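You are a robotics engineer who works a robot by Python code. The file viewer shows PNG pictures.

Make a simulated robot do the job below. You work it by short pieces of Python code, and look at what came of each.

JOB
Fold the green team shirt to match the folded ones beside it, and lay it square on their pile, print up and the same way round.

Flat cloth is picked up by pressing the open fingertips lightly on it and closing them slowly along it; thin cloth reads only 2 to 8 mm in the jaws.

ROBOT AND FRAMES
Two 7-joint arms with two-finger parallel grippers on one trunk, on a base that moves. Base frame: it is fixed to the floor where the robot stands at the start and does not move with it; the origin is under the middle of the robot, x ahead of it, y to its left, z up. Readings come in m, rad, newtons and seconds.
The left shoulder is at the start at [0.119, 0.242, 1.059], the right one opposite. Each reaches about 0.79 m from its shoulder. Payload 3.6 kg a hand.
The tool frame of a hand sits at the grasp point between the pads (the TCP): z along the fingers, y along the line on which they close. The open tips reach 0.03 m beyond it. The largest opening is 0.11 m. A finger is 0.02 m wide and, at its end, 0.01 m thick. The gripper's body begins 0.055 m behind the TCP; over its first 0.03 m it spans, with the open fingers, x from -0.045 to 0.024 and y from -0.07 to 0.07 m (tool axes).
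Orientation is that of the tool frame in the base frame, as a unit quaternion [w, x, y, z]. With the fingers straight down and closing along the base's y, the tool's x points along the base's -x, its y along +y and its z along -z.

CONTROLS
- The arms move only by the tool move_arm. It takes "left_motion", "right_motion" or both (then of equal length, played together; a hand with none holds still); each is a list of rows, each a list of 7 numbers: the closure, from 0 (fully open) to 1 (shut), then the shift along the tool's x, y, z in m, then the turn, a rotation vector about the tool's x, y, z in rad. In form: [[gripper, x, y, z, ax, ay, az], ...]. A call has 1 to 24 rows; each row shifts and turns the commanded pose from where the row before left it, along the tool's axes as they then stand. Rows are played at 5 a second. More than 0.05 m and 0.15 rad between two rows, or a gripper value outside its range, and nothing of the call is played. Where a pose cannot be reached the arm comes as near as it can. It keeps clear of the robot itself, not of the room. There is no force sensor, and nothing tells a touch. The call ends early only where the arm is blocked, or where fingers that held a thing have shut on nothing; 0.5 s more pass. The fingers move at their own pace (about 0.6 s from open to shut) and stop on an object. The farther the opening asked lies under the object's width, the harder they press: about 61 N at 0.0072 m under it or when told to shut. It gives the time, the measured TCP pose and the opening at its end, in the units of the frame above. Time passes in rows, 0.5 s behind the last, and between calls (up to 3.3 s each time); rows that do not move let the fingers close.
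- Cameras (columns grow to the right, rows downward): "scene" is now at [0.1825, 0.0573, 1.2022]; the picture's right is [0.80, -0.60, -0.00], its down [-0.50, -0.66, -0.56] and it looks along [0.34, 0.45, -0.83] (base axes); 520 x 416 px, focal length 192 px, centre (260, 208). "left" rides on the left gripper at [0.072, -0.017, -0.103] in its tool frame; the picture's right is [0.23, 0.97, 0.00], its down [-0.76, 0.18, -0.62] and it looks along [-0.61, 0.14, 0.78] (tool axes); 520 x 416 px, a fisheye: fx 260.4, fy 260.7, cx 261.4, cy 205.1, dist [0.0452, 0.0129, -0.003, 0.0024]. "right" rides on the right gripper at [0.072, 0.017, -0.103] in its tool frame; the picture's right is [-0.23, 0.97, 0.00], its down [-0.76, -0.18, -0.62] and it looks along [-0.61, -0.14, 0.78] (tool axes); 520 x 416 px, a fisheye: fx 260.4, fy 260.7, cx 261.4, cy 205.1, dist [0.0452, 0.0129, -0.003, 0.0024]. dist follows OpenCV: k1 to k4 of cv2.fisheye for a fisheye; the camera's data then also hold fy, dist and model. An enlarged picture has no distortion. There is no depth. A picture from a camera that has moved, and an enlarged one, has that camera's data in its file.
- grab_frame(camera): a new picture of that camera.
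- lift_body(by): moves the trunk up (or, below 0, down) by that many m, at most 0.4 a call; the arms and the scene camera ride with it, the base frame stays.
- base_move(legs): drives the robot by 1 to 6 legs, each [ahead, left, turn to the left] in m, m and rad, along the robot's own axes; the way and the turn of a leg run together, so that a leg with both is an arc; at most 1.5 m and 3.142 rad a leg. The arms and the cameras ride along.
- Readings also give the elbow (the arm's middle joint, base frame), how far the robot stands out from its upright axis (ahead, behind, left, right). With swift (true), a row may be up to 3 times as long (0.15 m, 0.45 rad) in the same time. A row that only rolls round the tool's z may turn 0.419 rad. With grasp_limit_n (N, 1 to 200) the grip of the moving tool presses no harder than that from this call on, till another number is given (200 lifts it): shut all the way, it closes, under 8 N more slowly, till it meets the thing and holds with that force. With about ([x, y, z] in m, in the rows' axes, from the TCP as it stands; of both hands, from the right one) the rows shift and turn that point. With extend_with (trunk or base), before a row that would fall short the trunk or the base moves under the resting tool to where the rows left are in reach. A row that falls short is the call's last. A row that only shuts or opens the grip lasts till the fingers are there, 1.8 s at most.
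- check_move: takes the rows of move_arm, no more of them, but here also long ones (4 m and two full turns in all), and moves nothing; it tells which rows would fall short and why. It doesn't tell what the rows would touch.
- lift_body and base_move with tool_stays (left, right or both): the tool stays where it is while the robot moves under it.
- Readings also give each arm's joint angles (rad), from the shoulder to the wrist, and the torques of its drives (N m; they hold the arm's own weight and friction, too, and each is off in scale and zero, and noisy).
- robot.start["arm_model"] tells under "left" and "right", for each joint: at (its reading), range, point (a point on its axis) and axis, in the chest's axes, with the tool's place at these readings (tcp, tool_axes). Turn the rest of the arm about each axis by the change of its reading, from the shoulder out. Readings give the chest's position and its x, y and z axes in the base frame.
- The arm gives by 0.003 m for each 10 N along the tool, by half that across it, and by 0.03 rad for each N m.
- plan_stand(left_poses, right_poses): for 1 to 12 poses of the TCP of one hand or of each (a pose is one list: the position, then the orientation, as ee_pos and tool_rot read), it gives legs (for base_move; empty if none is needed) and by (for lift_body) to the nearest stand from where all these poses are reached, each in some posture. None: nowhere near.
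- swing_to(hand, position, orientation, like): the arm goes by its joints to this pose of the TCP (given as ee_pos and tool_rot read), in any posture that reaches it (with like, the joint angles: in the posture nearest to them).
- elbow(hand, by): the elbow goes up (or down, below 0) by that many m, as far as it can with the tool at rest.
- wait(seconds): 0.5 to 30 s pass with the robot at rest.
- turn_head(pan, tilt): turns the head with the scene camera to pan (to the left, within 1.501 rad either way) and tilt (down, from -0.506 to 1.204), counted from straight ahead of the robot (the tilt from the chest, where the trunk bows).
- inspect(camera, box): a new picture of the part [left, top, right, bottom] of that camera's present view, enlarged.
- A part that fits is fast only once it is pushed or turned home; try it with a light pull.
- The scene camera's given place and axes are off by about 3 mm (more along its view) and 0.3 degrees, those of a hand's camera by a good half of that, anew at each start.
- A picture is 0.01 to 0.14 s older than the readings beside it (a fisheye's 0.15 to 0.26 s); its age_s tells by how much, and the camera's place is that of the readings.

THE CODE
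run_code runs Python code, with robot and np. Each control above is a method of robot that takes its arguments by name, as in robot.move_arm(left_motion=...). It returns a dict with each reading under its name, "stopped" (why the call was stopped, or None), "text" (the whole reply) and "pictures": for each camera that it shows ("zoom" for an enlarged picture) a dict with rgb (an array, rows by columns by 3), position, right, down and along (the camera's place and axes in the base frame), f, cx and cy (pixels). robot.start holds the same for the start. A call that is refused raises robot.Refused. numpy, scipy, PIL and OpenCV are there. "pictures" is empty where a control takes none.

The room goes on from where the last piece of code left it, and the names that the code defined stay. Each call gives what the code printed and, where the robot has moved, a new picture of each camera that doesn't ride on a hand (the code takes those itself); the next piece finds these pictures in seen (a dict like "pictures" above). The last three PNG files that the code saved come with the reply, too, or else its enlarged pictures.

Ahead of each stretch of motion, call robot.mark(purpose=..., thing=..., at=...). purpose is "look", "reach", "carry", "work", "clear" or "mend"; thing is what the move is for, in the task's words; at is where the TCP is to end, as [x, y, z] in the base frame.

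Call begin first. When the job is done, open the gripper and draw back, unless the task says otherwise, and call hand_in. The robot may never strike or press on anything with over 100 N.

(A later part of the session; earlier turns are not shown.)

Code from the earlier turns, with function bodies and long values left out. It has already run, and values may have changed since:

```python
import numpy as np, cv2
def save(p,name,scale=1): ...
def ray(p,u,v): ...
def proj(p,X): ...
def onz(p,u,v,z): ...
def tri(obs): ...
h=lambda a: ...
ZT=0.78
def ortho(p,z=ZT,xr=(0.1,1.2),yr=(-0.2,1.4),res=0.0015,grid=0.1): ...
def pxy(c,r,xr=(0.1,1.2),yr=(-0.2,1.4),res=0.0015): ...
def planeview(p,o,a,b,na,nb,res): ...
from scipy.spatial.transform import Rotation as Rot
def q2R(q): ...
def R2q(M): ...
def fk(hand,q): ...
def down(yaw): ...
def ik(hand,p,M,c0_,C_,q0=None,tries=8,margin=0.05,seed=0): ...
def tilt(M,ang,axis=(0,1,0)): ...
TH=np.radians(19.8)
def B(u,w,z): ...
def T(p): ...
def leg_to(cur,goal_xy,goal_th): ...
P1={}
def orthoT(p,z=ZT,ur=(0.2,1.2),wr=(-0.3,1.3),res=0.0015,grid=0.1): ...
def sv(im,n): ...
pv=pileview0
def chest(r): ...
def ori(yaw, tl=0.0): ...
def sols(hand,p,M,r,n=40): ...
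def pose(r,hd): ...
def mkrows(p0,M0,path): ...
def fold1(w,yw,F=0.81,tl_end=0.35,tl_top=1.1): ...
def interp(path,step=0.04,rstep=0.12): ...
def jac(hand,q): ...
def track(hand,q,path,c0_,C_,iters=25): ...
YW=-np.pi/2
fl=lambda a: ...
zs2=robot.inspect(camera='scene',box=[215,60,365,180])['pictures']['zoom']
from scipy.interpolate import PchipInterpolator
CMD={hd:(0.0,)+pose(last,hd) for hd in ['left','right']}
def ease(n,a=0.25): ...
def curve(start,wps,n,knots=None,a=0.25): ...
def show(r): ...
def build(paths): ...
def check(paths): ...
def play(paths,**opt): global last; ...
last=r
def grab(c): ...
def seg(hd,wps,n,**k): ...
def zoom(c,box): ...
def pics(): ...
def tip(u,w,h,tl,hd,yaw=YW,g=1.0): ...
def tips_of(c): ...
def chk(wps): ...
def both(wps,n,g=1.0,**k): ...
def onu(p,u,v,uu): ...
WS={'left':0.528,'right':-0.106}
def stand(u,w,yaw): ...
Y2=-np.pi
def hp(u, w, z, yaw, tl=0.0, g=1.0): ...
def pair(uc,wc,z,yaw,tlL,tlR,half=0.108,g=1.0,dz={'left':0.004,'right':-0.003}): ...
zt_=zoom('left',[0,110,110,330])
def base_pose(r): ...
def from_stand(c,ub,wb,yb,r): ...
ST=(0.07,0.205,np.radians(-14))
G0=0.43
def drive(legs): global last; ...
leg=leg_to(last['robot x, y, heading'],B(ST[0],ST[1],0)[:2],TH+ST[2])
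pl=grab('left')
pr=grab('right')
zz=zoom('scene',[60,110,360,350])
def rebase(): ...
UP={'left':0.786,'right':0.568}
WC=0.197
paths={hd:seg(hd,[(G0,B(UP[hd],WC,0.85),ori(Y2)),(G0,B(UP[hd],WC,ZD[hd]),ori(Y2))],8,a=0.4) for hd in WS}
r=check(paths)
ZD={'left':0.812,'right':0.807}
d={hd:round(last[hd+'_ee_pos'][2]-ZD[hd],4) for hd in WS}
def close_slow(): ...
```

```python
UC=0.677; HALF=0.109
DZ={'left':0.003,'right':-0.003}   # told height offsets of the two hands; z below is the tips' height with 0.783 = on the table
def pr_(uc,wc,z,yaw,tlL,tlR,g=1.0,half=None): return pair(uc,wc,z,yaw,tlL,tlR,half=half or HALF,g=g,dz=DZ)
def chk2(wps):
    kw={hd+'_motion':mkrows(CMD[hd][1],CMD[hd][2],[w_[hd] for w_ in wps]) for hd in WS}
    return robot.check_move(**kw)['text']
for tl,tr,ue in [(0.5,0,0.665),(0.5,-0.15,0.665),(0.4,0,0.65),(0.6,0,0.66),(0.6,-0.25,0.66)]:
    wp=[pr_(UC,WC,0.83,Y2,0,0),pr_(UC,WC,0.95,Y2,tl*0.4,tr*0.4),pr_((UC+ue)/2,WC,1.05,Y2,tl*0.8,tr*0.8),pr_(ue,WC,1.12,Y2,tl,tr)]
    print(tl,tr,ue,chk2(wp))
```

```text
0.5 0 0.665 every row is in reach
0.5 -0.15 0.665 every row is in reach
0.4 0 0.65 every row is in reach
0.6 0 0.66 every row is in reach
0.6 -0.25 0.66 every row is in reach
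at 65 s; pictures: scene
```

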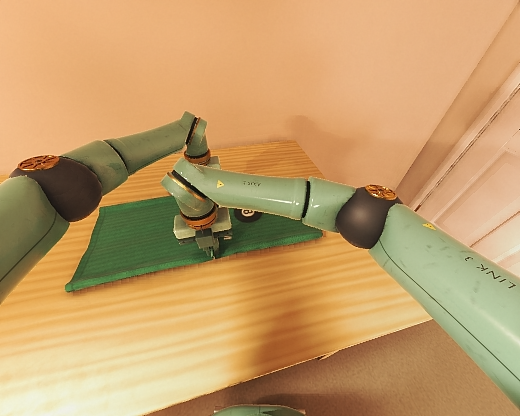

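```python
tl,tr,ue=0.5,0.0,0.667
wp=[pr_(UC,WC,0.83,Y2,0,0),pr_(UC,WC,0.95,Y2,tl*0.4,tr*0.4),pr_((UC+ue)/2,WC,1.05,Y2,tl*0.8,tr*0.8),pr_(ue,WC,1.125,Y2,tl,tr)]
paths={hd:seg(hd,[w_[hd] for w_ in wp],22,knots=[0,0.05,0.17,0.27,0.345],a=0.3) for hd in WS}
r=check(paths)
if 'every row' in r['text']:
    robot.mark(purpose='work',thing='green team shirt (cross fold)',at=fl(paths['left'][-1][1]))
    play(paths)
    pl=grab('left'); pr=grab('right'); sv(np.hstack([pl['rgb'],pr['rgb']]),'hands.png')
    save(zoom('scene',[110,70,330,300]),'z1.png',2)
```

```text
left_motion 22 max step 0.021 0.041
right_motion 22 max step 0.021 0.000
check: every row is in reach
left_motion 22 max step 0.021 0.041
right_motion 22 max step 0.021 0.000
t 69.6 stopped None
left T [0.776 0.212 1.154] cmd [0.776 0.211 1.154] rot err 0.004 grip 0.0062 q [2.299, 0.232, -1.548, 0.375, -1.855, 2.231, -0.23] tau [12.34, 0.17, 3.36, 0.57, 0.35, -0.07, 0.13]
right T [0.558 0.198 1.152] cmd [0.558 0.197 1.152] rot err 0.003 grip 0.0074 q [2.464, -0.304, -1.443, 0.771, -2.079, 2.496, -0.033] tau [13.34, 6.48, 3.57, -2.76, -0.13, 0.14, 0.01]
base [0.071 0.205] -14.4 chest [0.166 0.178 1.066]
{"left joints allow a turn about the tool's z of": [2.793, -3.316], "right joints allow a turn about the tool's z of": [3.316, -2.967]}
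at 70 s; pictures: scene, hands.png, z1.png
```

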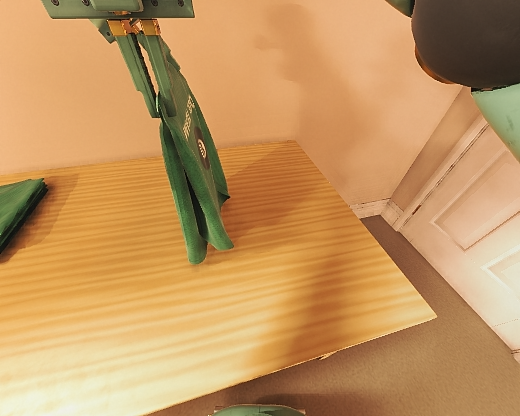

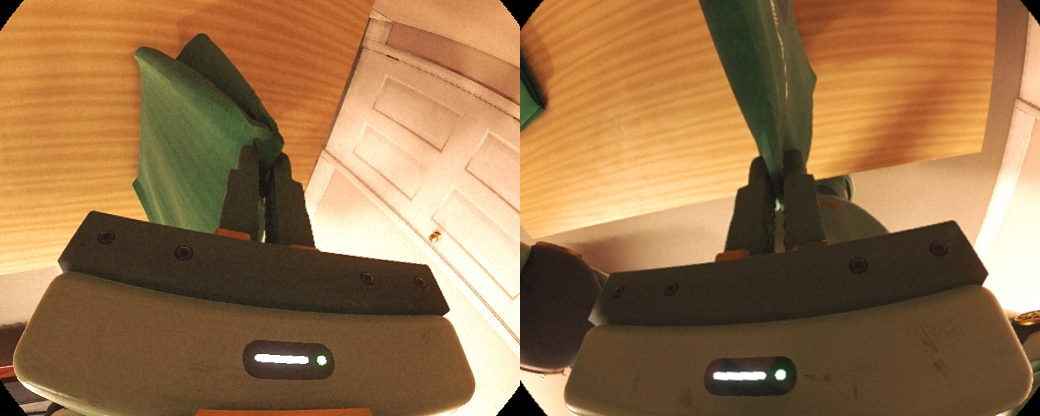

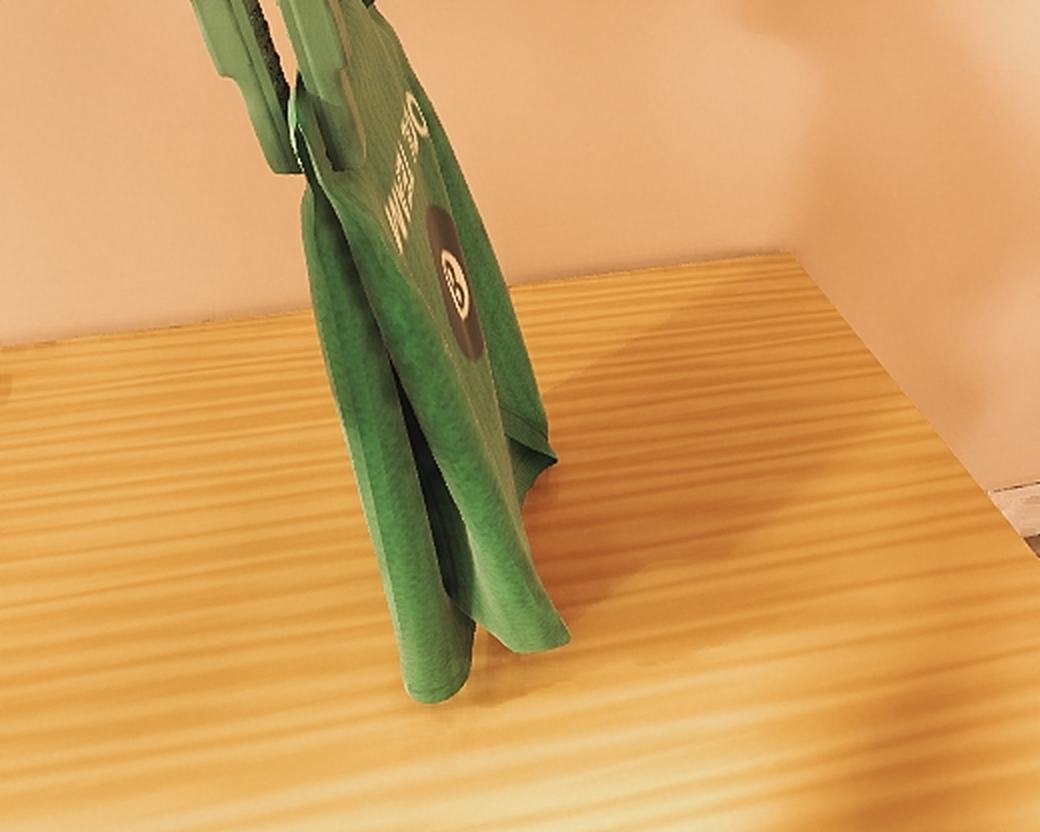

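```python
zb=zoom('right',[280,160,380,260]); save(zb,'z1.png',1.5)
print('left foot',T(onz(P1['left'],735/2,160/2,0.03)),T(onz(P1['right'],920/2,70/2,0.03)),'right foot',T(onz(P1['right'],352/2,150/2,0.03)))
ps=grab('scene'); o,Rb=base_pose(last)
for px in [(214,408),(260,404),(304,410)]:
    print([np.round(Rb.T@(onz(ps,*px,zq)-o),3) for zq in (0.08,0.25)])
def carry(xl,z,tl,yl=0.0):
    o,Rb=base_pose(last); c=T(o+Rb@np.array([xl,yl,0])); yb=last['robot x, y, heading'][2]-TH
    return pr_(c[0],c[1],z,YW+yb,tl,tl)
for xl,z,tl in [(0.7,1.19,1.15),(0.75,1.19,1.25),(0.8,1.19,1.3)]:
    wp=[pr_(0.665,0.18,1.16,Y2+0.4,0.7,0.25),pr_(0.69,0.12,1.18,Y2+0.85,0.95,0.7),carry(xl,z,tl)]
    print(xl,chk2(wp))
for xl,z,tl in [(0.86,1.16,1.35),(0.88,1.16,1.4),(0.90,1.16,1.45),(0.92,1.16,1.5),(0.93,1.15,1.55)]:
    print(xl,chk2(wp+[carry(xl,z,tl)])[:330])
```

```text
left foot [0.341 1.116 0.03 ] [0.363 1.112 0.03 ] right foot [ 0.351 -0.169  0.03 ]
[array([0.177, 0.186, 0.08 ]), array([0.183, 0.158, 0.25 ])]
[array([ 0.188, -0.003,  0.08 ]), array([ 0.193, -0.002,  0.25 ])]
[array([ 0.171, -0.182,  0.08 ]), array([ 0.178, -0.155,  0.25 ])]
0.7 every row is in reach
0.75 every row is in reach
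0.8 every row is in reach
0.86 every row is in reach
0.88 every row is in reach
0.9 every row is in reach
0.92 left hand would fall short: row 4 (row 4: the arm is stretched; short by 0.007 m and 0.017 rad; the last pose is in reach with the trunk moved by -0.05 m; with extend_with the robot looks for a place from which the rows are in reach)
right hand would fall short: row 4 (row 4: the arm is stretched; short by 0.008 m and 0.017 rad;
0.93 left hand would fall short: row 4 (row 4: the arm is stretched; short by 0.013 m and 0.017 rad; no clear posture reaches the last pose from here; it does with the base 0.1 m ahead and 0.0 to the left; with extend_with the robot looks for a place from which the rows are in reach)
right hand would fall short: row 4 (row 4: the arm
at 74 s; pictures: scene, z1.png
```

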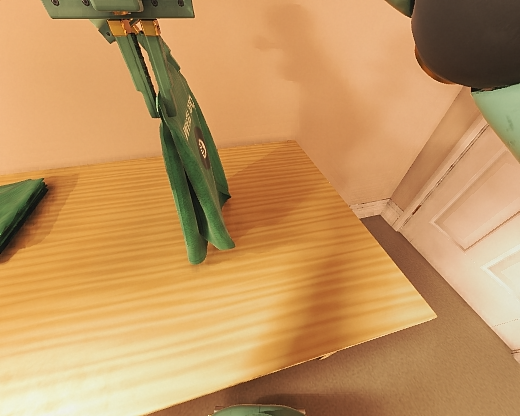

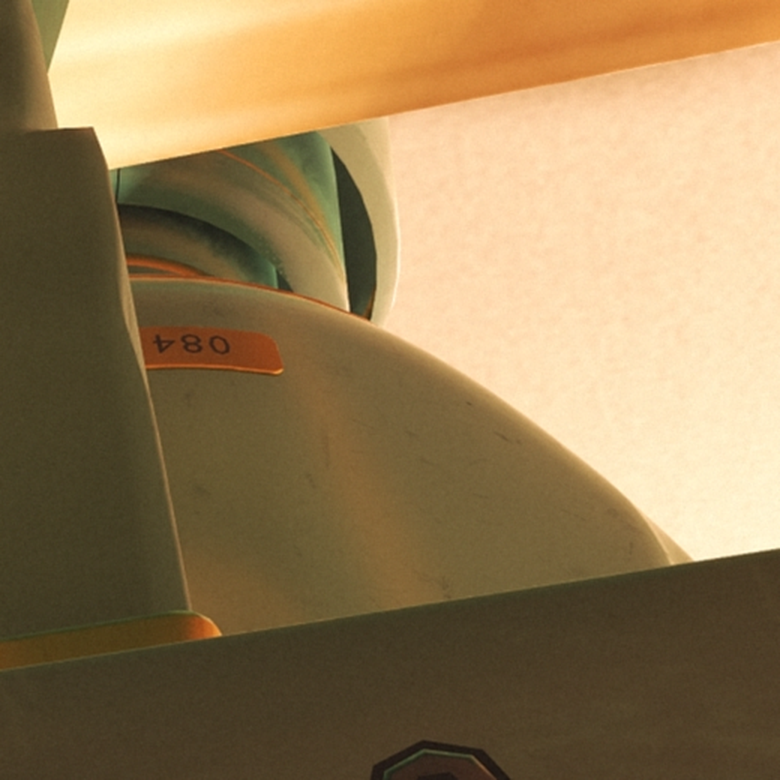

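```python
def localcam(p,x,y,th):
    Rb=Rot.from_euler('z',th).as_matrix(); q=dict(p); q['position']=Rb.T@(np.array(p['position'])-np.array([x,y,0]))
    for k in ['right','down','along']: q[k]=Rb.T@np.array(p[k])
    return q
a=localcam(zt_,-0.0312,0.2085,0.372); b=localcam(zb,*last['robot x, y, heading'])
print(tri([(a,330/1.5,546/1.5),(b,192/1.5,345/1.5)]))
```

```text
(array([ 0.165, -0.003,  0.767]), array([0., 0.]))
at 74 s; pictures: none, as the robot has not moved
```

```python
wp=[pr_(0.668,0.18,1.16,Y2+0.35,0.68,0.25),pr_(0.71,0.12,1.185,Y2+0.85,0.98,0.75),carry(0.78,1.20,1.28)]
# interpolate the pair as one rigid thing, so that the hands keep their distance
def pairpath(keys,n,a=0.3,g=1.0):
    K=np.array(keys,float); d=np.r_[0,np.cumsum(np.maximum(np.linalg.norm(np.diff(K[:,:3],axis=0),axis=1),np.abs(np.diff(K[:,3:],axis=0)).max(1)/4))]
    V=PchipInterpolator(d/d[-1],K)(np.clip(ease(n,a),0,1))
    ps_=[pr_(*v,g=g) for v in V]
    return {hd:[p[hd] for p in ps_] for hd in WS}
o,Rb=base_pose(last); c=T(o+Rb@np.array([0.78,0,0])); yb=last['robot x, y, heading'][2]-TH
keys=[(0.667,WC,1.125,Y2,0.5,0.0),(0.668,0.18,1.16,Y2+0.35,0.68,0.25),(0.72,0.115,1.185,Y2+0.85,0.98,0.75),(c[0],c[1],1.20,YW+yb,1.28,1.28)]
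paths=pairpath(keys,24)
r=check(paths)
if 'every row' in r['text']:
    robot.mark(purpose='carry',thing='green team shirt (to the pile)',at=fl(B(0.66,0.95,0.86)))
    r=play(paths)
    save(grab('scene'),'z1.png',2)
    if not r['stopped']:
        leg=leg_to(last['robot x, y, heading'],B(0.07,0.812,0)[:2],TH+np.radians(3)); print(leg)
        r=drive([leg]); print(r['text'][:300])
        pl=grab('left'); pr=grab('right'); sv(np.hstack([pl['rgb'],pr['rgb']]),'hands.png')
        zz=zoom('scene',[160,70,360,250]); save(zz,'z2.png',2)
```

```text
left_motion 24 max step 0.014 0.096
right_motion 24 max step 0.026 0.118
check: every row is in reach
left_motion 24 max step 0.014 0.096
right_motion 24 max step 0.026 0.118
t 82.3 stopped None
left T [0.826 0.125 1.212] cmd [0.826 0.124 1.212] rot err 0.001 grip 0.0059 q [2.231, 0.368, -1.485, 1.302, -2.738, 1.351, 2.265] tau [11.97, 1.78, 6.99, -1.24, -0.59, -0.63, 0.08]
right T [ 0.772 -0.087  1.205] cmd [ 0.772 -0.087  1.206] rot err 0.005 grip 0.007 q [2.33, 0.356, -1.67, 1.307, -2.621, 1.251, -0.735] tau [16.79, 2.15, 6.15, -2.7, -1.19, -0.6, 0.0]
base [0.071 0.205] -14.4 chest [0.166 0.178 1.065]
{"left joints allow a turn about the tool's z of": [5.934, -0.698], "right joints allow a turn about the tool's z of": [3.84, -2.793]}
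[-0.06201378264748113, 0.6059459607901653, 0.30393506945470716]
t 86.7 stopped None
left T [0.811 0.986 1.211] cmd [0.813 0.982 1.212] rot err 0.004 grip 0.0059 q [2.229, 0.37, -1.485, 1.307, -2.742, 1.353, 2.267] tau [12.67, 1.12, 7.15, -1.5, -0.57, -0.7, 0.09]
right T [0.826 0.768 1.205] cmd [0.827 0.764 1.206] rot err 0.004 grip 0.007 q [2.33, 0.356, -1.672, 1.309, -2.623, 1.251, -0.731] tau [16.73, 1.55, 6.01, -2.94, -1.05, -0.56, -0.08]
base [0.07  0.823] 3.8 chest [0.168 0.832 1.065]
time_s: 86.7
left_ee_pos: [0.4296, 1.2025, 1.2109]
left_tool_rot: [0.328, 0.441, 0.671, 0.499]
left_grip_width: 0.0059
left_joint angles: [2.229, 0.37, -1.485, 1.307, -2.742, 1.353, 2.267]
left_joint torques: [12.67, 1.12, 7.15, -1.5, -0.57, -0.7, 0.09]
left_elbow: [0.019, 1.2579, 1.173]
right_ee_po
at 87 s; pictures: scene, z1.png, hands.png, z2.png
```

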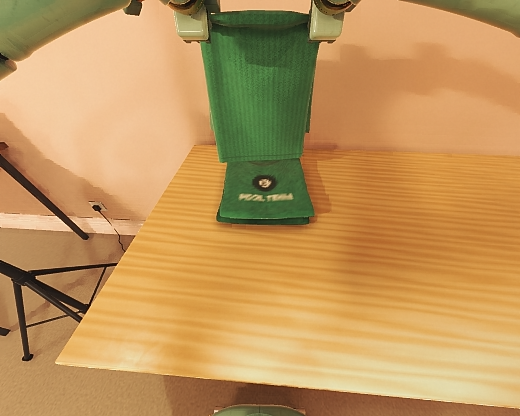

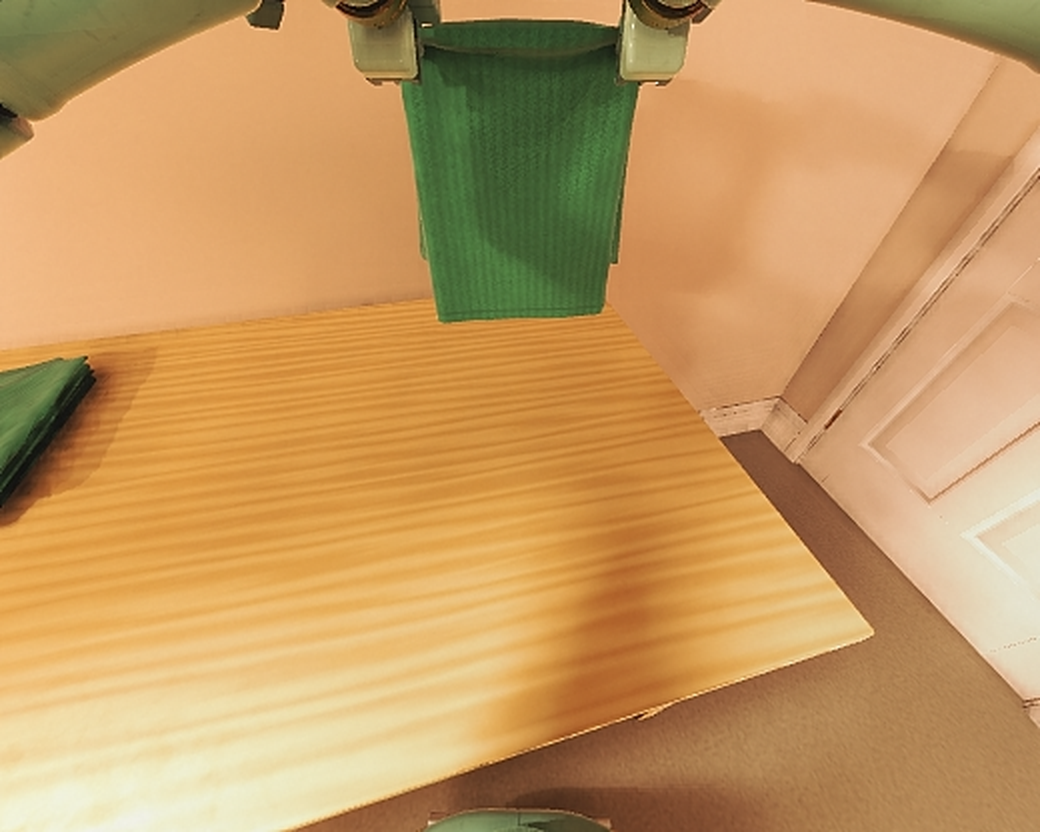

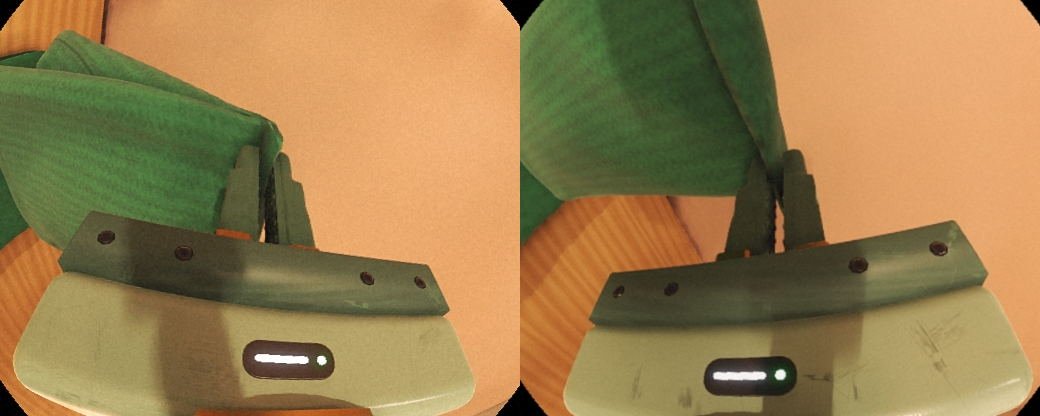

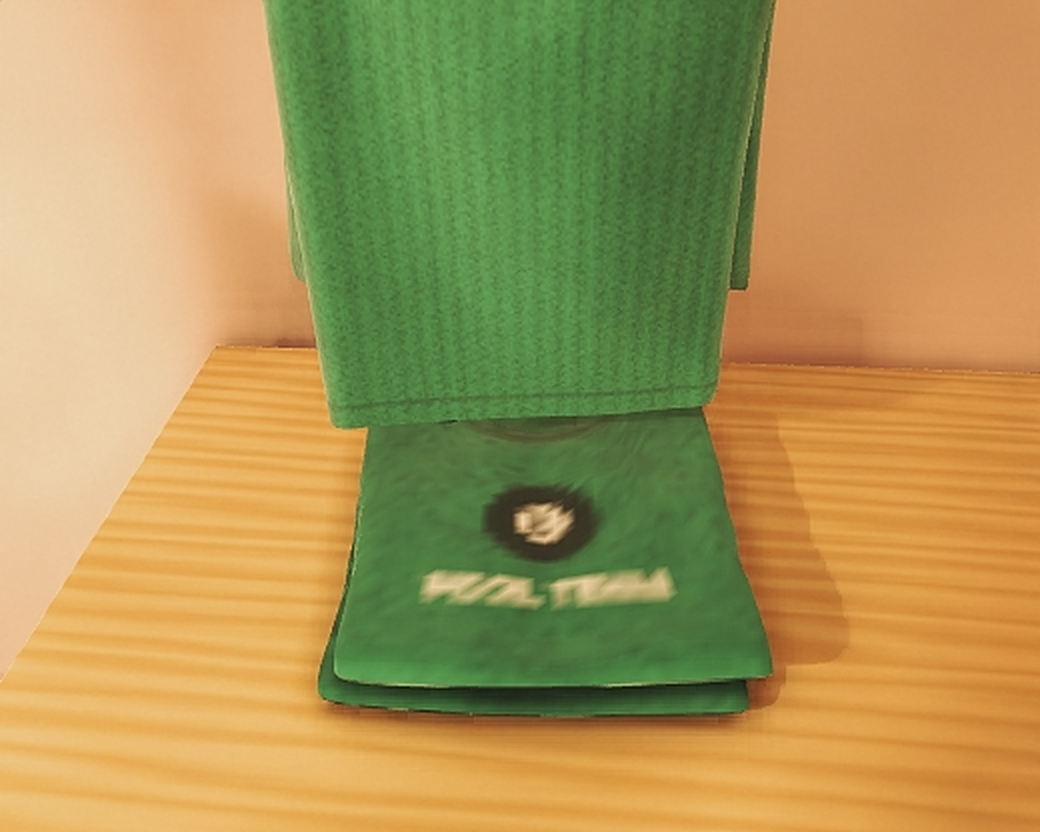

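```python
rebase()
zf=zz; ps=grab('scene')
print('table FL',T(onz(ps,55,363,ZT)),'BL',T(onz(zf,108,173.5,ZT)),' earlier BL',T(onz(zs2,268,11,ZT)))
for n,obs in {'ball':[(zf,271,261),(zs2,268,129)],'ball pv':[(zf,271,261),(pv,292,257)],'top NR':[(zf,386,339),(zs2,262,231)],'top NL':[(zf,167,337),(zs2,103,133)],'bot NR':[(zf,374,355),(zs2,243,247)],'bot NL':[(zf,160,348),(zs2,97,145)],'text L':[(zf,212,293),(zs2,172,126)],'text R':[(zf,337,295),(zs2,280,178)]}.items():
    X,res=tri(obs); print(n,T(X),res)
sv(np.hstack([orthoT(zf,z=0.82,ur=(0.58,1.05),wr=(0.65,1.05),res=0.001,grid=0.05),orthoT(zs2,z=0.82,ur=(0.58,1.05),wr=(0.65,1.05),res=0.001,grid=0.05),orthoT(pv,z=0.82,ur=(0.58,1.05),wr=(0.65,1.05),res=0.001,grid=0.05)]),'o1.png')
save(grab('left'),'left.png',2); save(grab('right'),'right.png',2)
```

```text
table FL [0.303 1.205 0.78 ] BL [1.097 1.198 0.78 ]  earlier BL [1.105 1.19  0.78 ]
ball [0.806 0.856 0.809] [0.003 0.003]
ball pv [0.799 0.856 0.807] [0.002 0.002]
top NR [0.665 0.706 0.806] [0.004 0.004]
top NL [0.653 0.98  0.8  ] [0.002 0.002]
bot NR [0.654 0.718 0.786] [0.004 0.004]
bot NL [0.65  0.991 0.782] [0.002 0.002]
text L [0.724 0.933 0.809] [0.001 0.001]
text R [0.739 0.763 0.811] [0.005 0.005]
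at 88 s; pictures: o1.png, left.png, right.png
```

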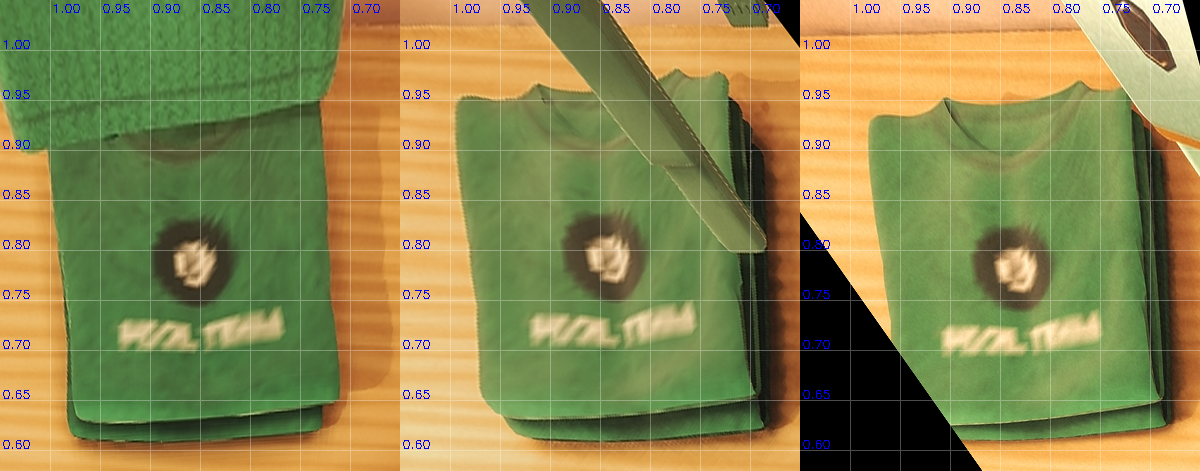

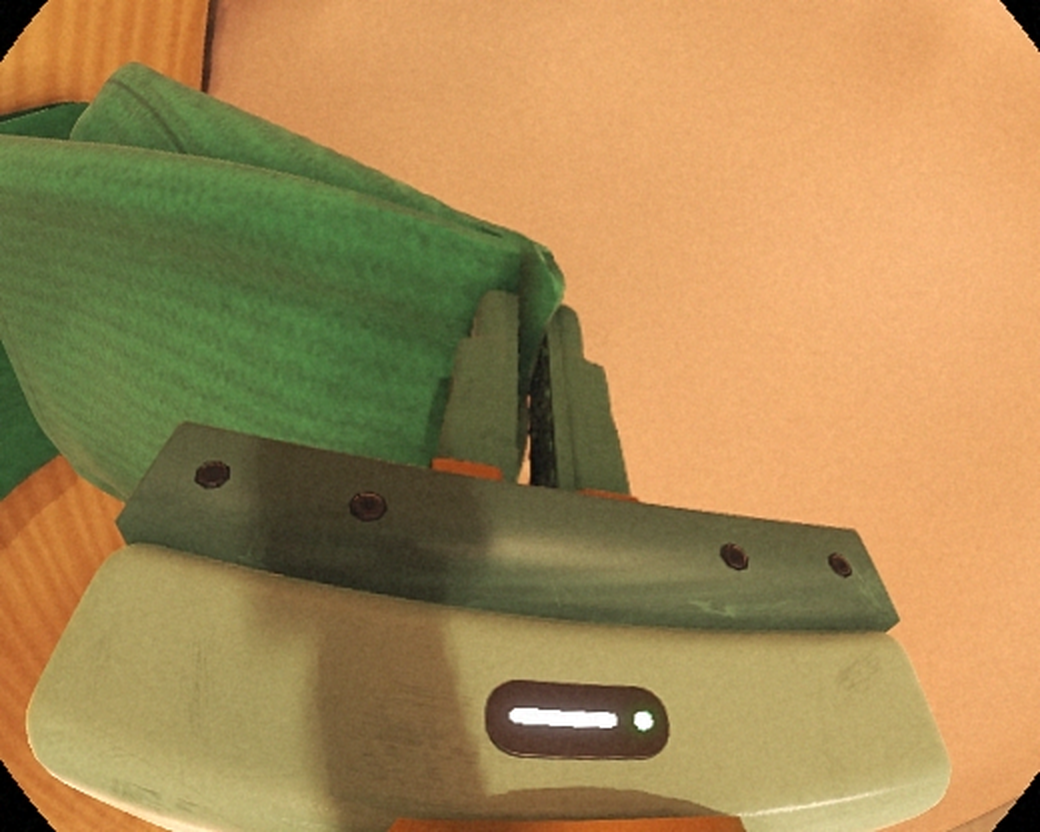

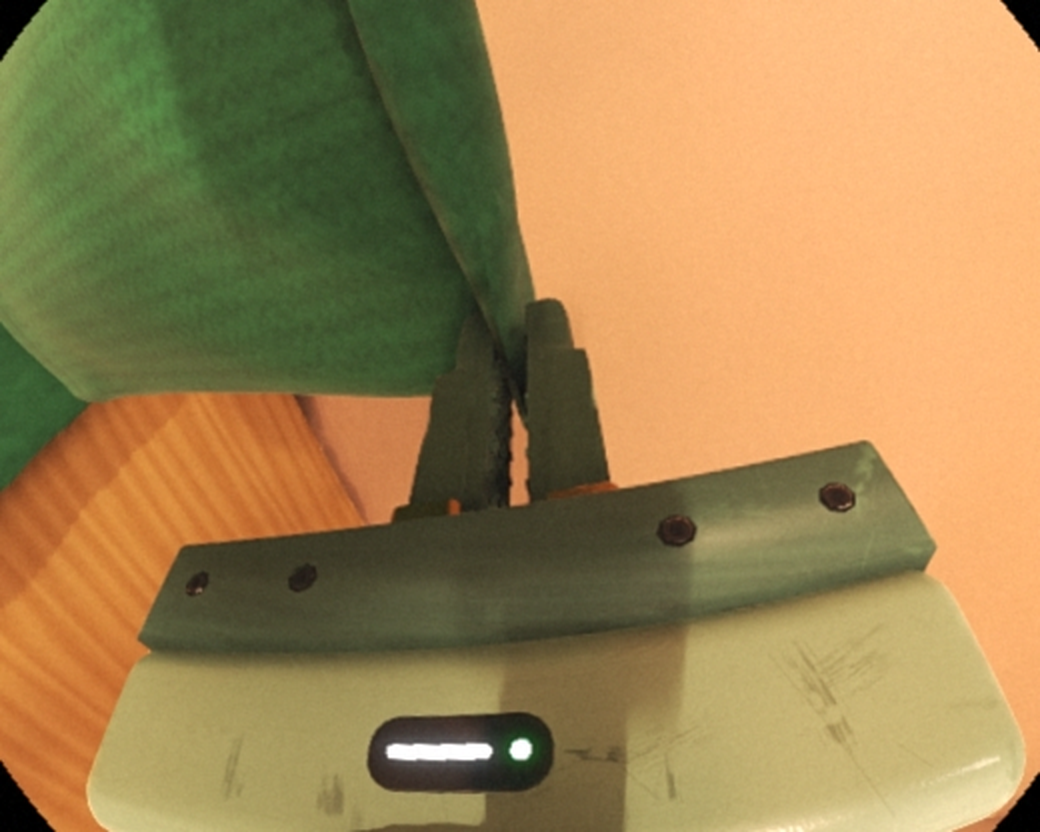

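```python
pl=grab('left'); pr=grab('right'); zf2=zoom('scene',[180,60,340,240])
save(zf2,'z1.png',2)
print(zf2['rgb'].shape)
for hd in WS: print(hd,tips_of(CMD[hd]))
for n,obs in {'hem R':[(zf,357,201),(pr,41,199)],'sh L':[(zf,149,140),(pl,64,32)]}.items():
    X,res=tri(obs); print(n,T(X),res)
print('top NL',T(onz(zf,167,337,0.802)),'top NR',T(onz(zf,386,339,0.802)),'top R far',T(onz(zf,352,205,0.808)),'top L far',T(onz(zf,184,215,0.808)))
print('bot NL',T(onz(zf,160,348,0.786)),'bot NR',T(onz(zf,374,355,0.786)))
print('far corners',T(onz(zs2,451,124,0.81)),T(onz(zs2,285,51,0.81)),T(onz(pv,82,388,0.81)),T(onz(pv,366,356,0.81)),'neck',T(onz(zs2,332,69,0.812)),T(onz(pv,275,374,0.812)),T(onz(pv,125,392,0.812)))
print('ball',T(onz(zf,271,261,0.81)),T(onz(zs2,268,129,0.81)),T(onz(pv,292,257,0.81)))
```

```text
(416, 520, 3)
left [0.84  0.988 1.202]
right [0.854 0.77  1.197]
hem R [0.85  0.744 0.882] [0.005 0.005]
sh L [0.907 1.038 0.938] [0.002 0.002]
top NL [0.649 0.979 0.802] top NR [0.663 0.706 0.802] top R far [0.963 0.725 0.808] top L far [0.914 1.006 0.808]
bot NL [0.644 0.99  0.786] bot NR [0.65  0.719 0.786]
far corners [0.996 0.739 0.81 ] [0.971 1.007 0.81 ] [0.971 0.736 0.81 ] [0.944 0.996 0.81 ] neck [0.98  0.926 0.812] [0.963 0.92  0.812] [0.98  0.781 0.812]
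ball [0.799 0.856 0.81 ] [0.81  0.858 0.81 ] [0.792 0.849 0.81 ]
at 88 s; pictures: z1.png
```

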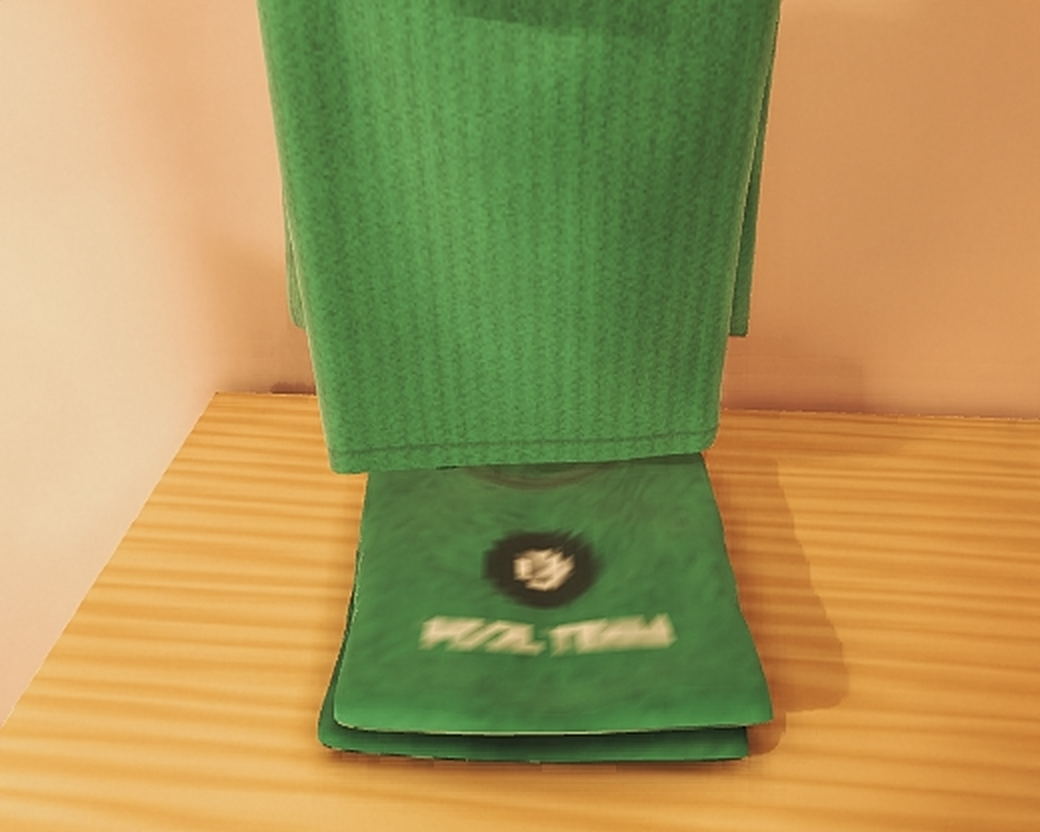

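```python
PY=np.radians(3.7); PC=np.array([0.815,0.857])
def onaxis(u): return PC[1]+(u-PC[0])*np.tan(PY)
def key(u,z,tl): return (u,onaxis(u),z,YW+PY,tl,tl)
leg=leg_to(last['robot x, y, heading'],B(0.105,0.812,0)[:2],last['robot x, y, heading'][2]); print(leg)
r=drive([leg]); rebase()
for hd in WS: print(hd,tips_of(CMD[hd]))
def chkk(keys): return chk2([pr_(*k) for k in keys])
for ut,tl in [(0.995,1.4),(1.005,1.45),(1.012,1.5)]:
    print(ut,chkk([key(ut,1.15,tl),key(ut-0.005,1.11,tl-0.05)])[:200])
for tle in [0.6,0.7,0.8,0.9,1.0,1.1]:
    print(tle,chkk([key(1.0,1.14,1.43),key(0.92,1.05,1.25),key(0.83,0.97,(1.15+tle)/2),key(0.75,0.90,tle+0.05),key(0.668,0.83,tle),key(0.62,0.86,tle-0.1),key(0.58,0.95,0.5)])[:330])
```

```text
[0.033882363481971135, -0.013210732191380952, 0.0]
t 89.5 stopped None
left T [0.845 0.974 1.211] cmd [0.846 0.975 1.211] rot err 0.001 grip 0.0059 q [2.229, 0.37, -1.485, 1.307, -2.742, 1.351, 2.267] tau [12.43, 1.2, 7.12, -1.58, -0.58, -0.67, 0.04]
right T [0.859 0.755 1.204] cmd [0.86  0.756 1.205] rot err 0.001 grip 0.007 q [2.328, 0.356, -1.672, 1.309, -2.623, 1.251, -0.731] tau [16.99, 1.48, 5.94, -2.74, -1.07, -0.57, -0.11]
base [0.104 0.812] 3.7 chest [0.201 0.82  1.065]
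left [0.874 0.976 1.202]
right [0.888 0.757 1.196]
0.995 every row is in reach
1.005 every row is in reach
1.012 every row is in reach
0.6 every row is in reach
0.7 every row is in reach
0.8 left hand would fall short: row 5 (row 5: joint 5, 7 at its end (1 is at the shoulder); short by 0.023 m and 0.0 rad; another posture of the arm reaches the last pose; with extend_with the robot looks for a place from which the rows are in reach)
0.9 left hand would fall short: row 5, 6 (row 5: joint 5, 7 at its end (1 is at the shoulder); short by 0.093 m and 0.035 rad; another posture of the arm reaches the last pose; with extend_with the robot looks for a place from which the rows are in reach)
right hand would fall short: row 5 (row 5: joint 3, 5 at its end (1 is at the 
1.0 left hand would fall short: row 4, 5, 6 (row 4: joint 5, 7 at its end (1 is at the shoulder); short by 0.054 m and 0.0 rad; another posture of the arm reaches the last pose; with extend_with the robot looks for a place from which the rows are in reach)
right hand would fall short: row 5, 6 (row 5: joint 3, 5 at its end (1 is at 
1.1 left hand would fall short: row 4, 5, 6, 7 (row 4: joint 5, 7 at its end (1 is at the shoulder); short by 0.095 m and 0.035 rad; another posture of the arm reaches the last pose; with extend_with the robot looks for a place from which the rows are in reach)
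right hand would fall short: row 4, 5, 6 (row 4: joint 3, 5 at its end (
at 90 s; pictures: scene
```

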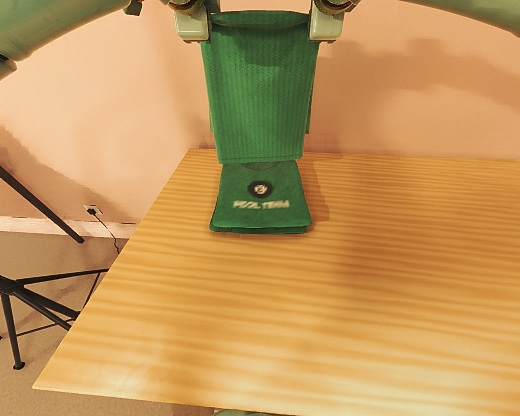

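```python
def curkey(tl):
    a,b=tips_of(CMD['left']),tips_of(CMD['right']); c=(a+b)/2; e=a-b
    return (c[0],c[1],c[2],YW+np.arctan2(-e[0],e[1]),tl,tl)
k0=curkey(1.28); print(k0)
paths=pairpath([k0,key(0.96,1.185,1.38),key(1.005,1.15,1.45)],14,a=0.45)
r=check(paths)
def look():
    global pl,pr,ps,zf
    pl=grab('left'); pr=grab('right'); ps=grab('scene'); sv(np.hstack([pl['rgb'],pr['rgb']]),'hands.png')
    zf=zoom('scene',[170,90,350,250]); save(zf,'z1.png',2)
if 'every row' in r['text']:
    robot.mark(purpose='carry',thing='green team shirt (lay it on the pile)',at=fl(pr_(*key(0.668,0.83,0.7))['left'][1]))
    play(paths); look()
```

```text
(np.float64(0.8808158803307858), np.float64(0.8665031403910096), np.float64(1.1990311984166513), np.float64(-1.5049624308770269), 1.28, 1.28)
left_motion 14 max step 0.015 0.019
right_motion 14 max step 0.015 0.019
check: every row is in reach
left_motion 14 max step 0.015 0.019
right_motion 14 max step 0.015 0.019
t 95.2 stopped None
left T [0.967 0.975 1.157] cmd [0.968 0.976 1.157] rot err 0.001 grip 0.0059 q [2.086, 0.023, -1.663, 0.527, -2.639, 0.674, 2.478] tau [15.0, 2.14, 3.65, -1.02, -0.39, -0.53, 0.1]
right T [0.982 0.759 1.151] cmd [0.982 0.759 1.151] rot err 0.007 grip 0.0066 q [2.094, 0.033, -1.728, 0.539, -2.59, 0.651, -0.634] tau [20.58, 1.75, 3.02, -1.9, -0.63, -0.56, -0.13]
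base [0.104 0.812] 3.7 chest [0.201 0.82  1.065]
{"left joints allow a turn about the tool's z of": [5.76, -0.698], "right joints allow a turn about the tool's z of": [3.84, -2.618]}
at 96 s; pictures: scene, hands.png, z1.png
```

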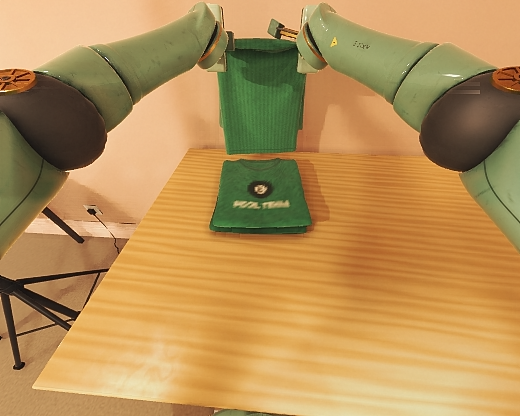

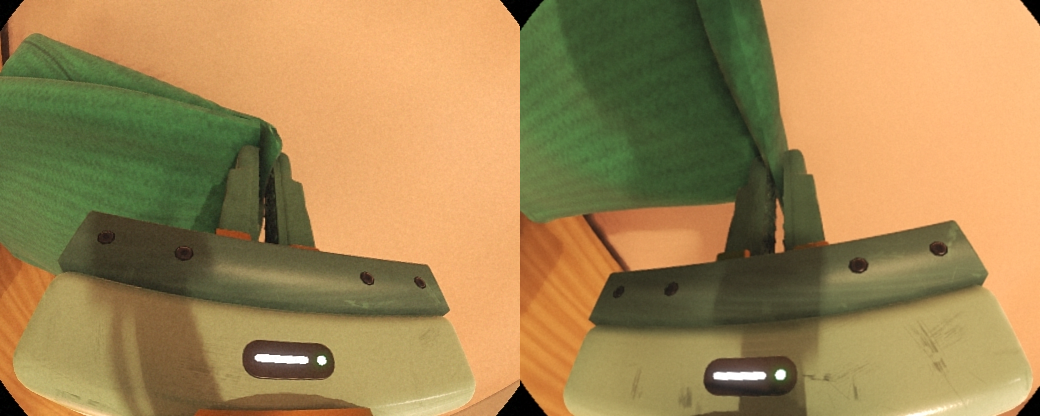

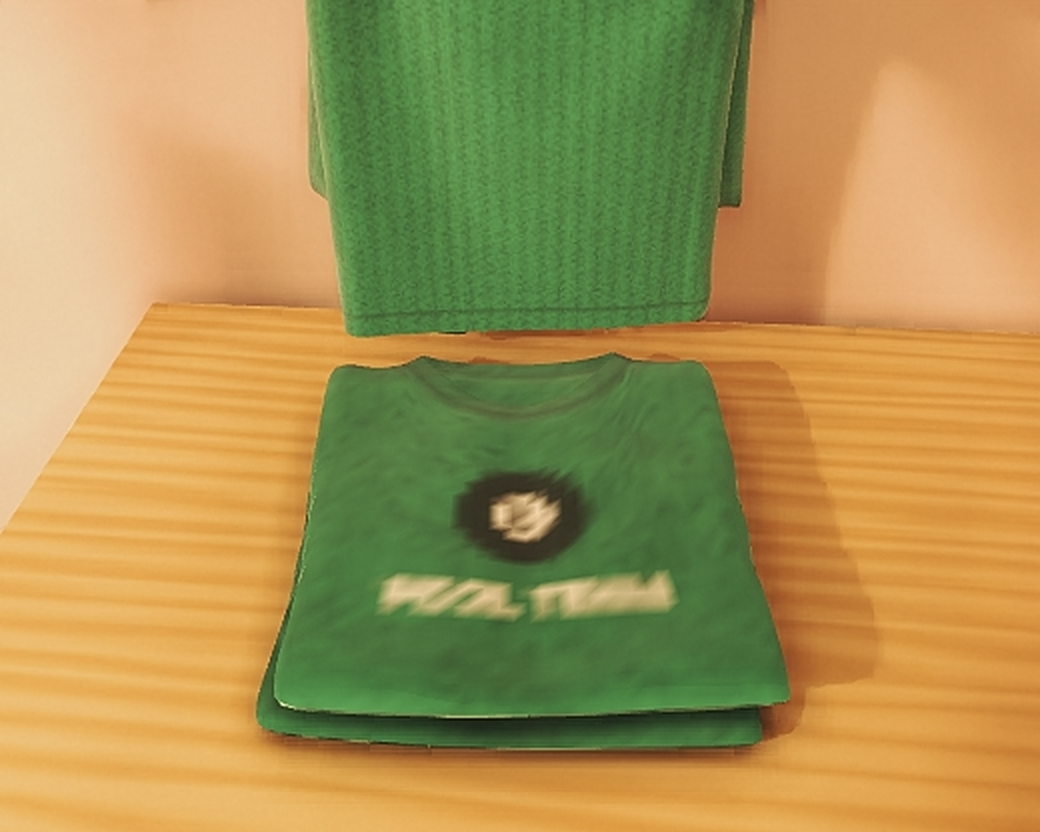

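```python
look()
zpile=zf
for n,(u,v,z_) in {'top NL':(137,348,0.802),'top NR':(395,350,0.802),'top FL':(166,184,0.81),'top FR':(352,183,0.81),'neck L':(211,178,0.812),'neck R':(307,176,0.812),'ball':(262,258,0.81),'bot NL':(129,362,0.786),'bot NR':(380,371,0.786),'near mid':(265,357,0.802)}.items():
    print(n,T(onz(zf,u,v,z_)))
X,res=tri([(zf,353,159),(pr,15,219)]); print('hem R',T(X),res)
for z_ in [0.82,0.83,0.84]: print(z_,T(onz(zf,175,167,z_)),T(onz(zf,353,159,z_)))
sv(orthoT(zf,z=0.81,ur=(0.58,1.08),wr=(0.65,1.07),res=0.0006,grid=0.05),'o1.png')
for hd in WS: print(hd,tips_of(CMD[hd]))
```

```text
top NL [0.651 0.981 0.802]
top NR [0.666 0.706 0.802]
top FL [0.959 1.009 0.81 ]
top FR [0.98  0.732 0.81 ]
neck L [0.977 0.944 0.812]
neck R [0.992 0.8   0.812]
ball [0.799 0.856 0.81 ]
bot NL [0.644 0.991 0.786]
bot NR [0.649 0.72  0.786]
near mid [0.648 0.844 0.802]
hem R [1.015 0.738 0.828] [0.007 0.007]
0.82 [0.991 1.    0.82 ] [1.032 0.729 0.82 ]
0.83 [0.974 0.996 0.83 ] [1.014 0.731 0.83 ]
0.84 [0.957 0.992 0.84 ] [0.996 0.734 0.84 ]
left [0.998 0.978 1.153]
right [1.012 0.761 1.147]
at 96 s; pictures: hands.png, z1.png, o1.png
```

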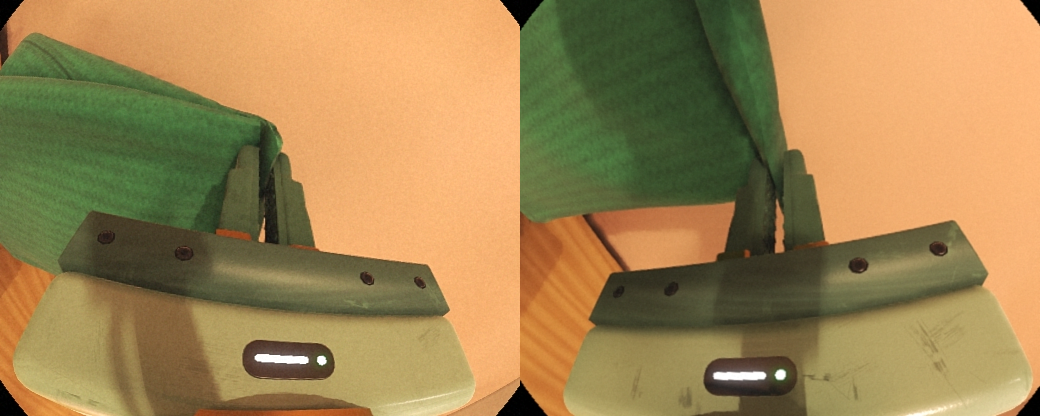

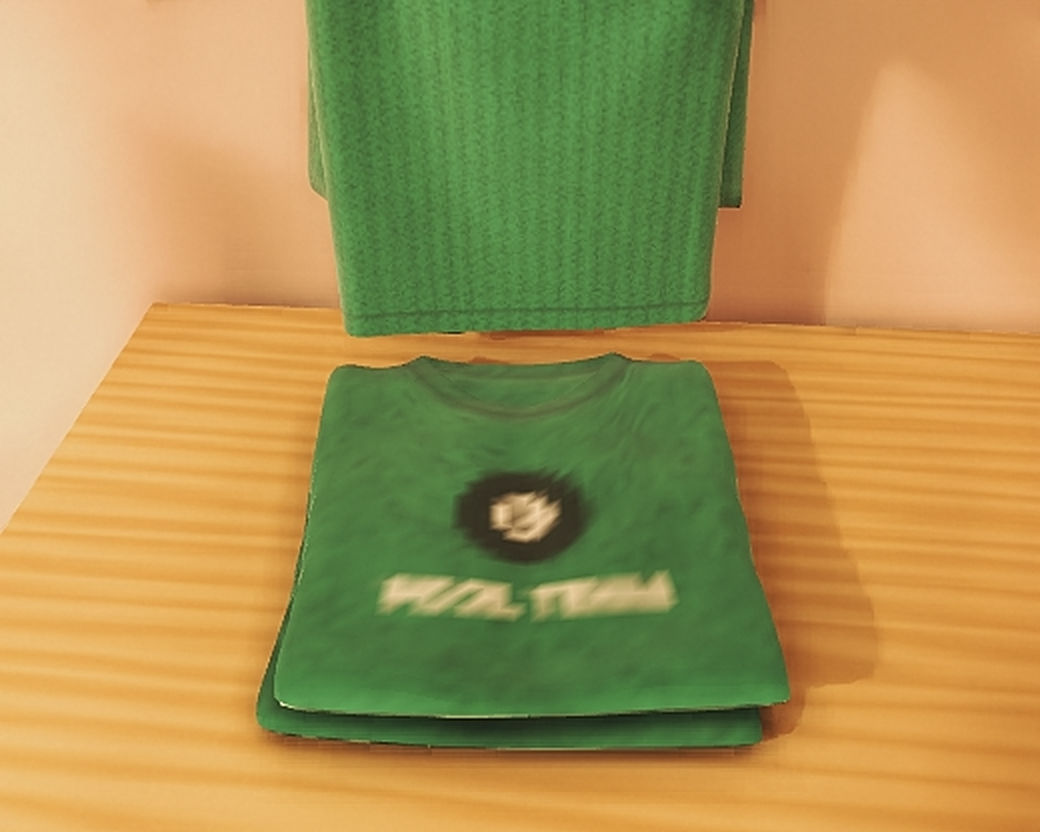

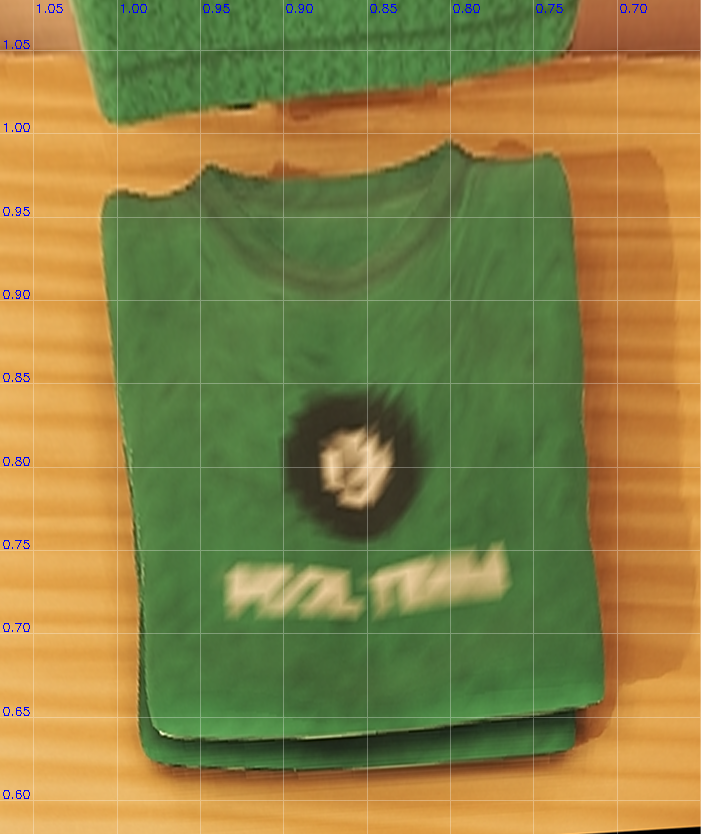

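```python
PY=np.radians(4.2); PC=np.array([0.815,0.857])
k0=curkey(1.45)
paths=pairpath([k0,key(1.001,1.122,1.41),key(0.957,1.087,1.31),key(0.88,1.024,1.14),key(0.80,0.955,0.96)],22,a=0.25)
r=check(paths)
if 'every row' in r['text']:
    robot.mark(purpose='carry',thing='green team shirt (lay it on the pile)',at=fl(pr_(*key(0.668,0.83,0.7))['left'][1]))
    play(paths); look()
```

```text
left_motion 22 max step 0.018 0.030
right_motion 22 max step 0.018 0.030
check: every row is in reach
left_motion 22 max step 0.018 0.030
right_motion 22 max step 0.018 0.030
t 100.4 stopped None
left T [0.766 0.962 0.976] cmd [0.767 0.963 0.975] rot err 0.004 grip 0.0051 q [2.154, 0.487, -1.869, 1.785, -2.728, 1.408, 2.723] tau [11.81, 0.7, 7.65, -2.19, -0.37, -0.19, 0.01]
right T [0.782 0.746 0.971] cmd [0.783 0.745 0.969] rot err 0.001 grip 0.0066 q [2.241, 0.471, -2.004, 1.791, -2.662, 1.283, -0.312] tau [15.47, 1.51, 6.35, -2.68, -0.87, -0.09, -0.03]
base [0.104 0.812] 3.7 chest [0.201 0.82  1.065]
{"left joints allow a turn about the tool's z of": [6.283, -0.349], "right joints allow a turn about the tool's z of": [3.491, -3.142]}
at 101 s; pictures: scene, hands.png, z1.png
```

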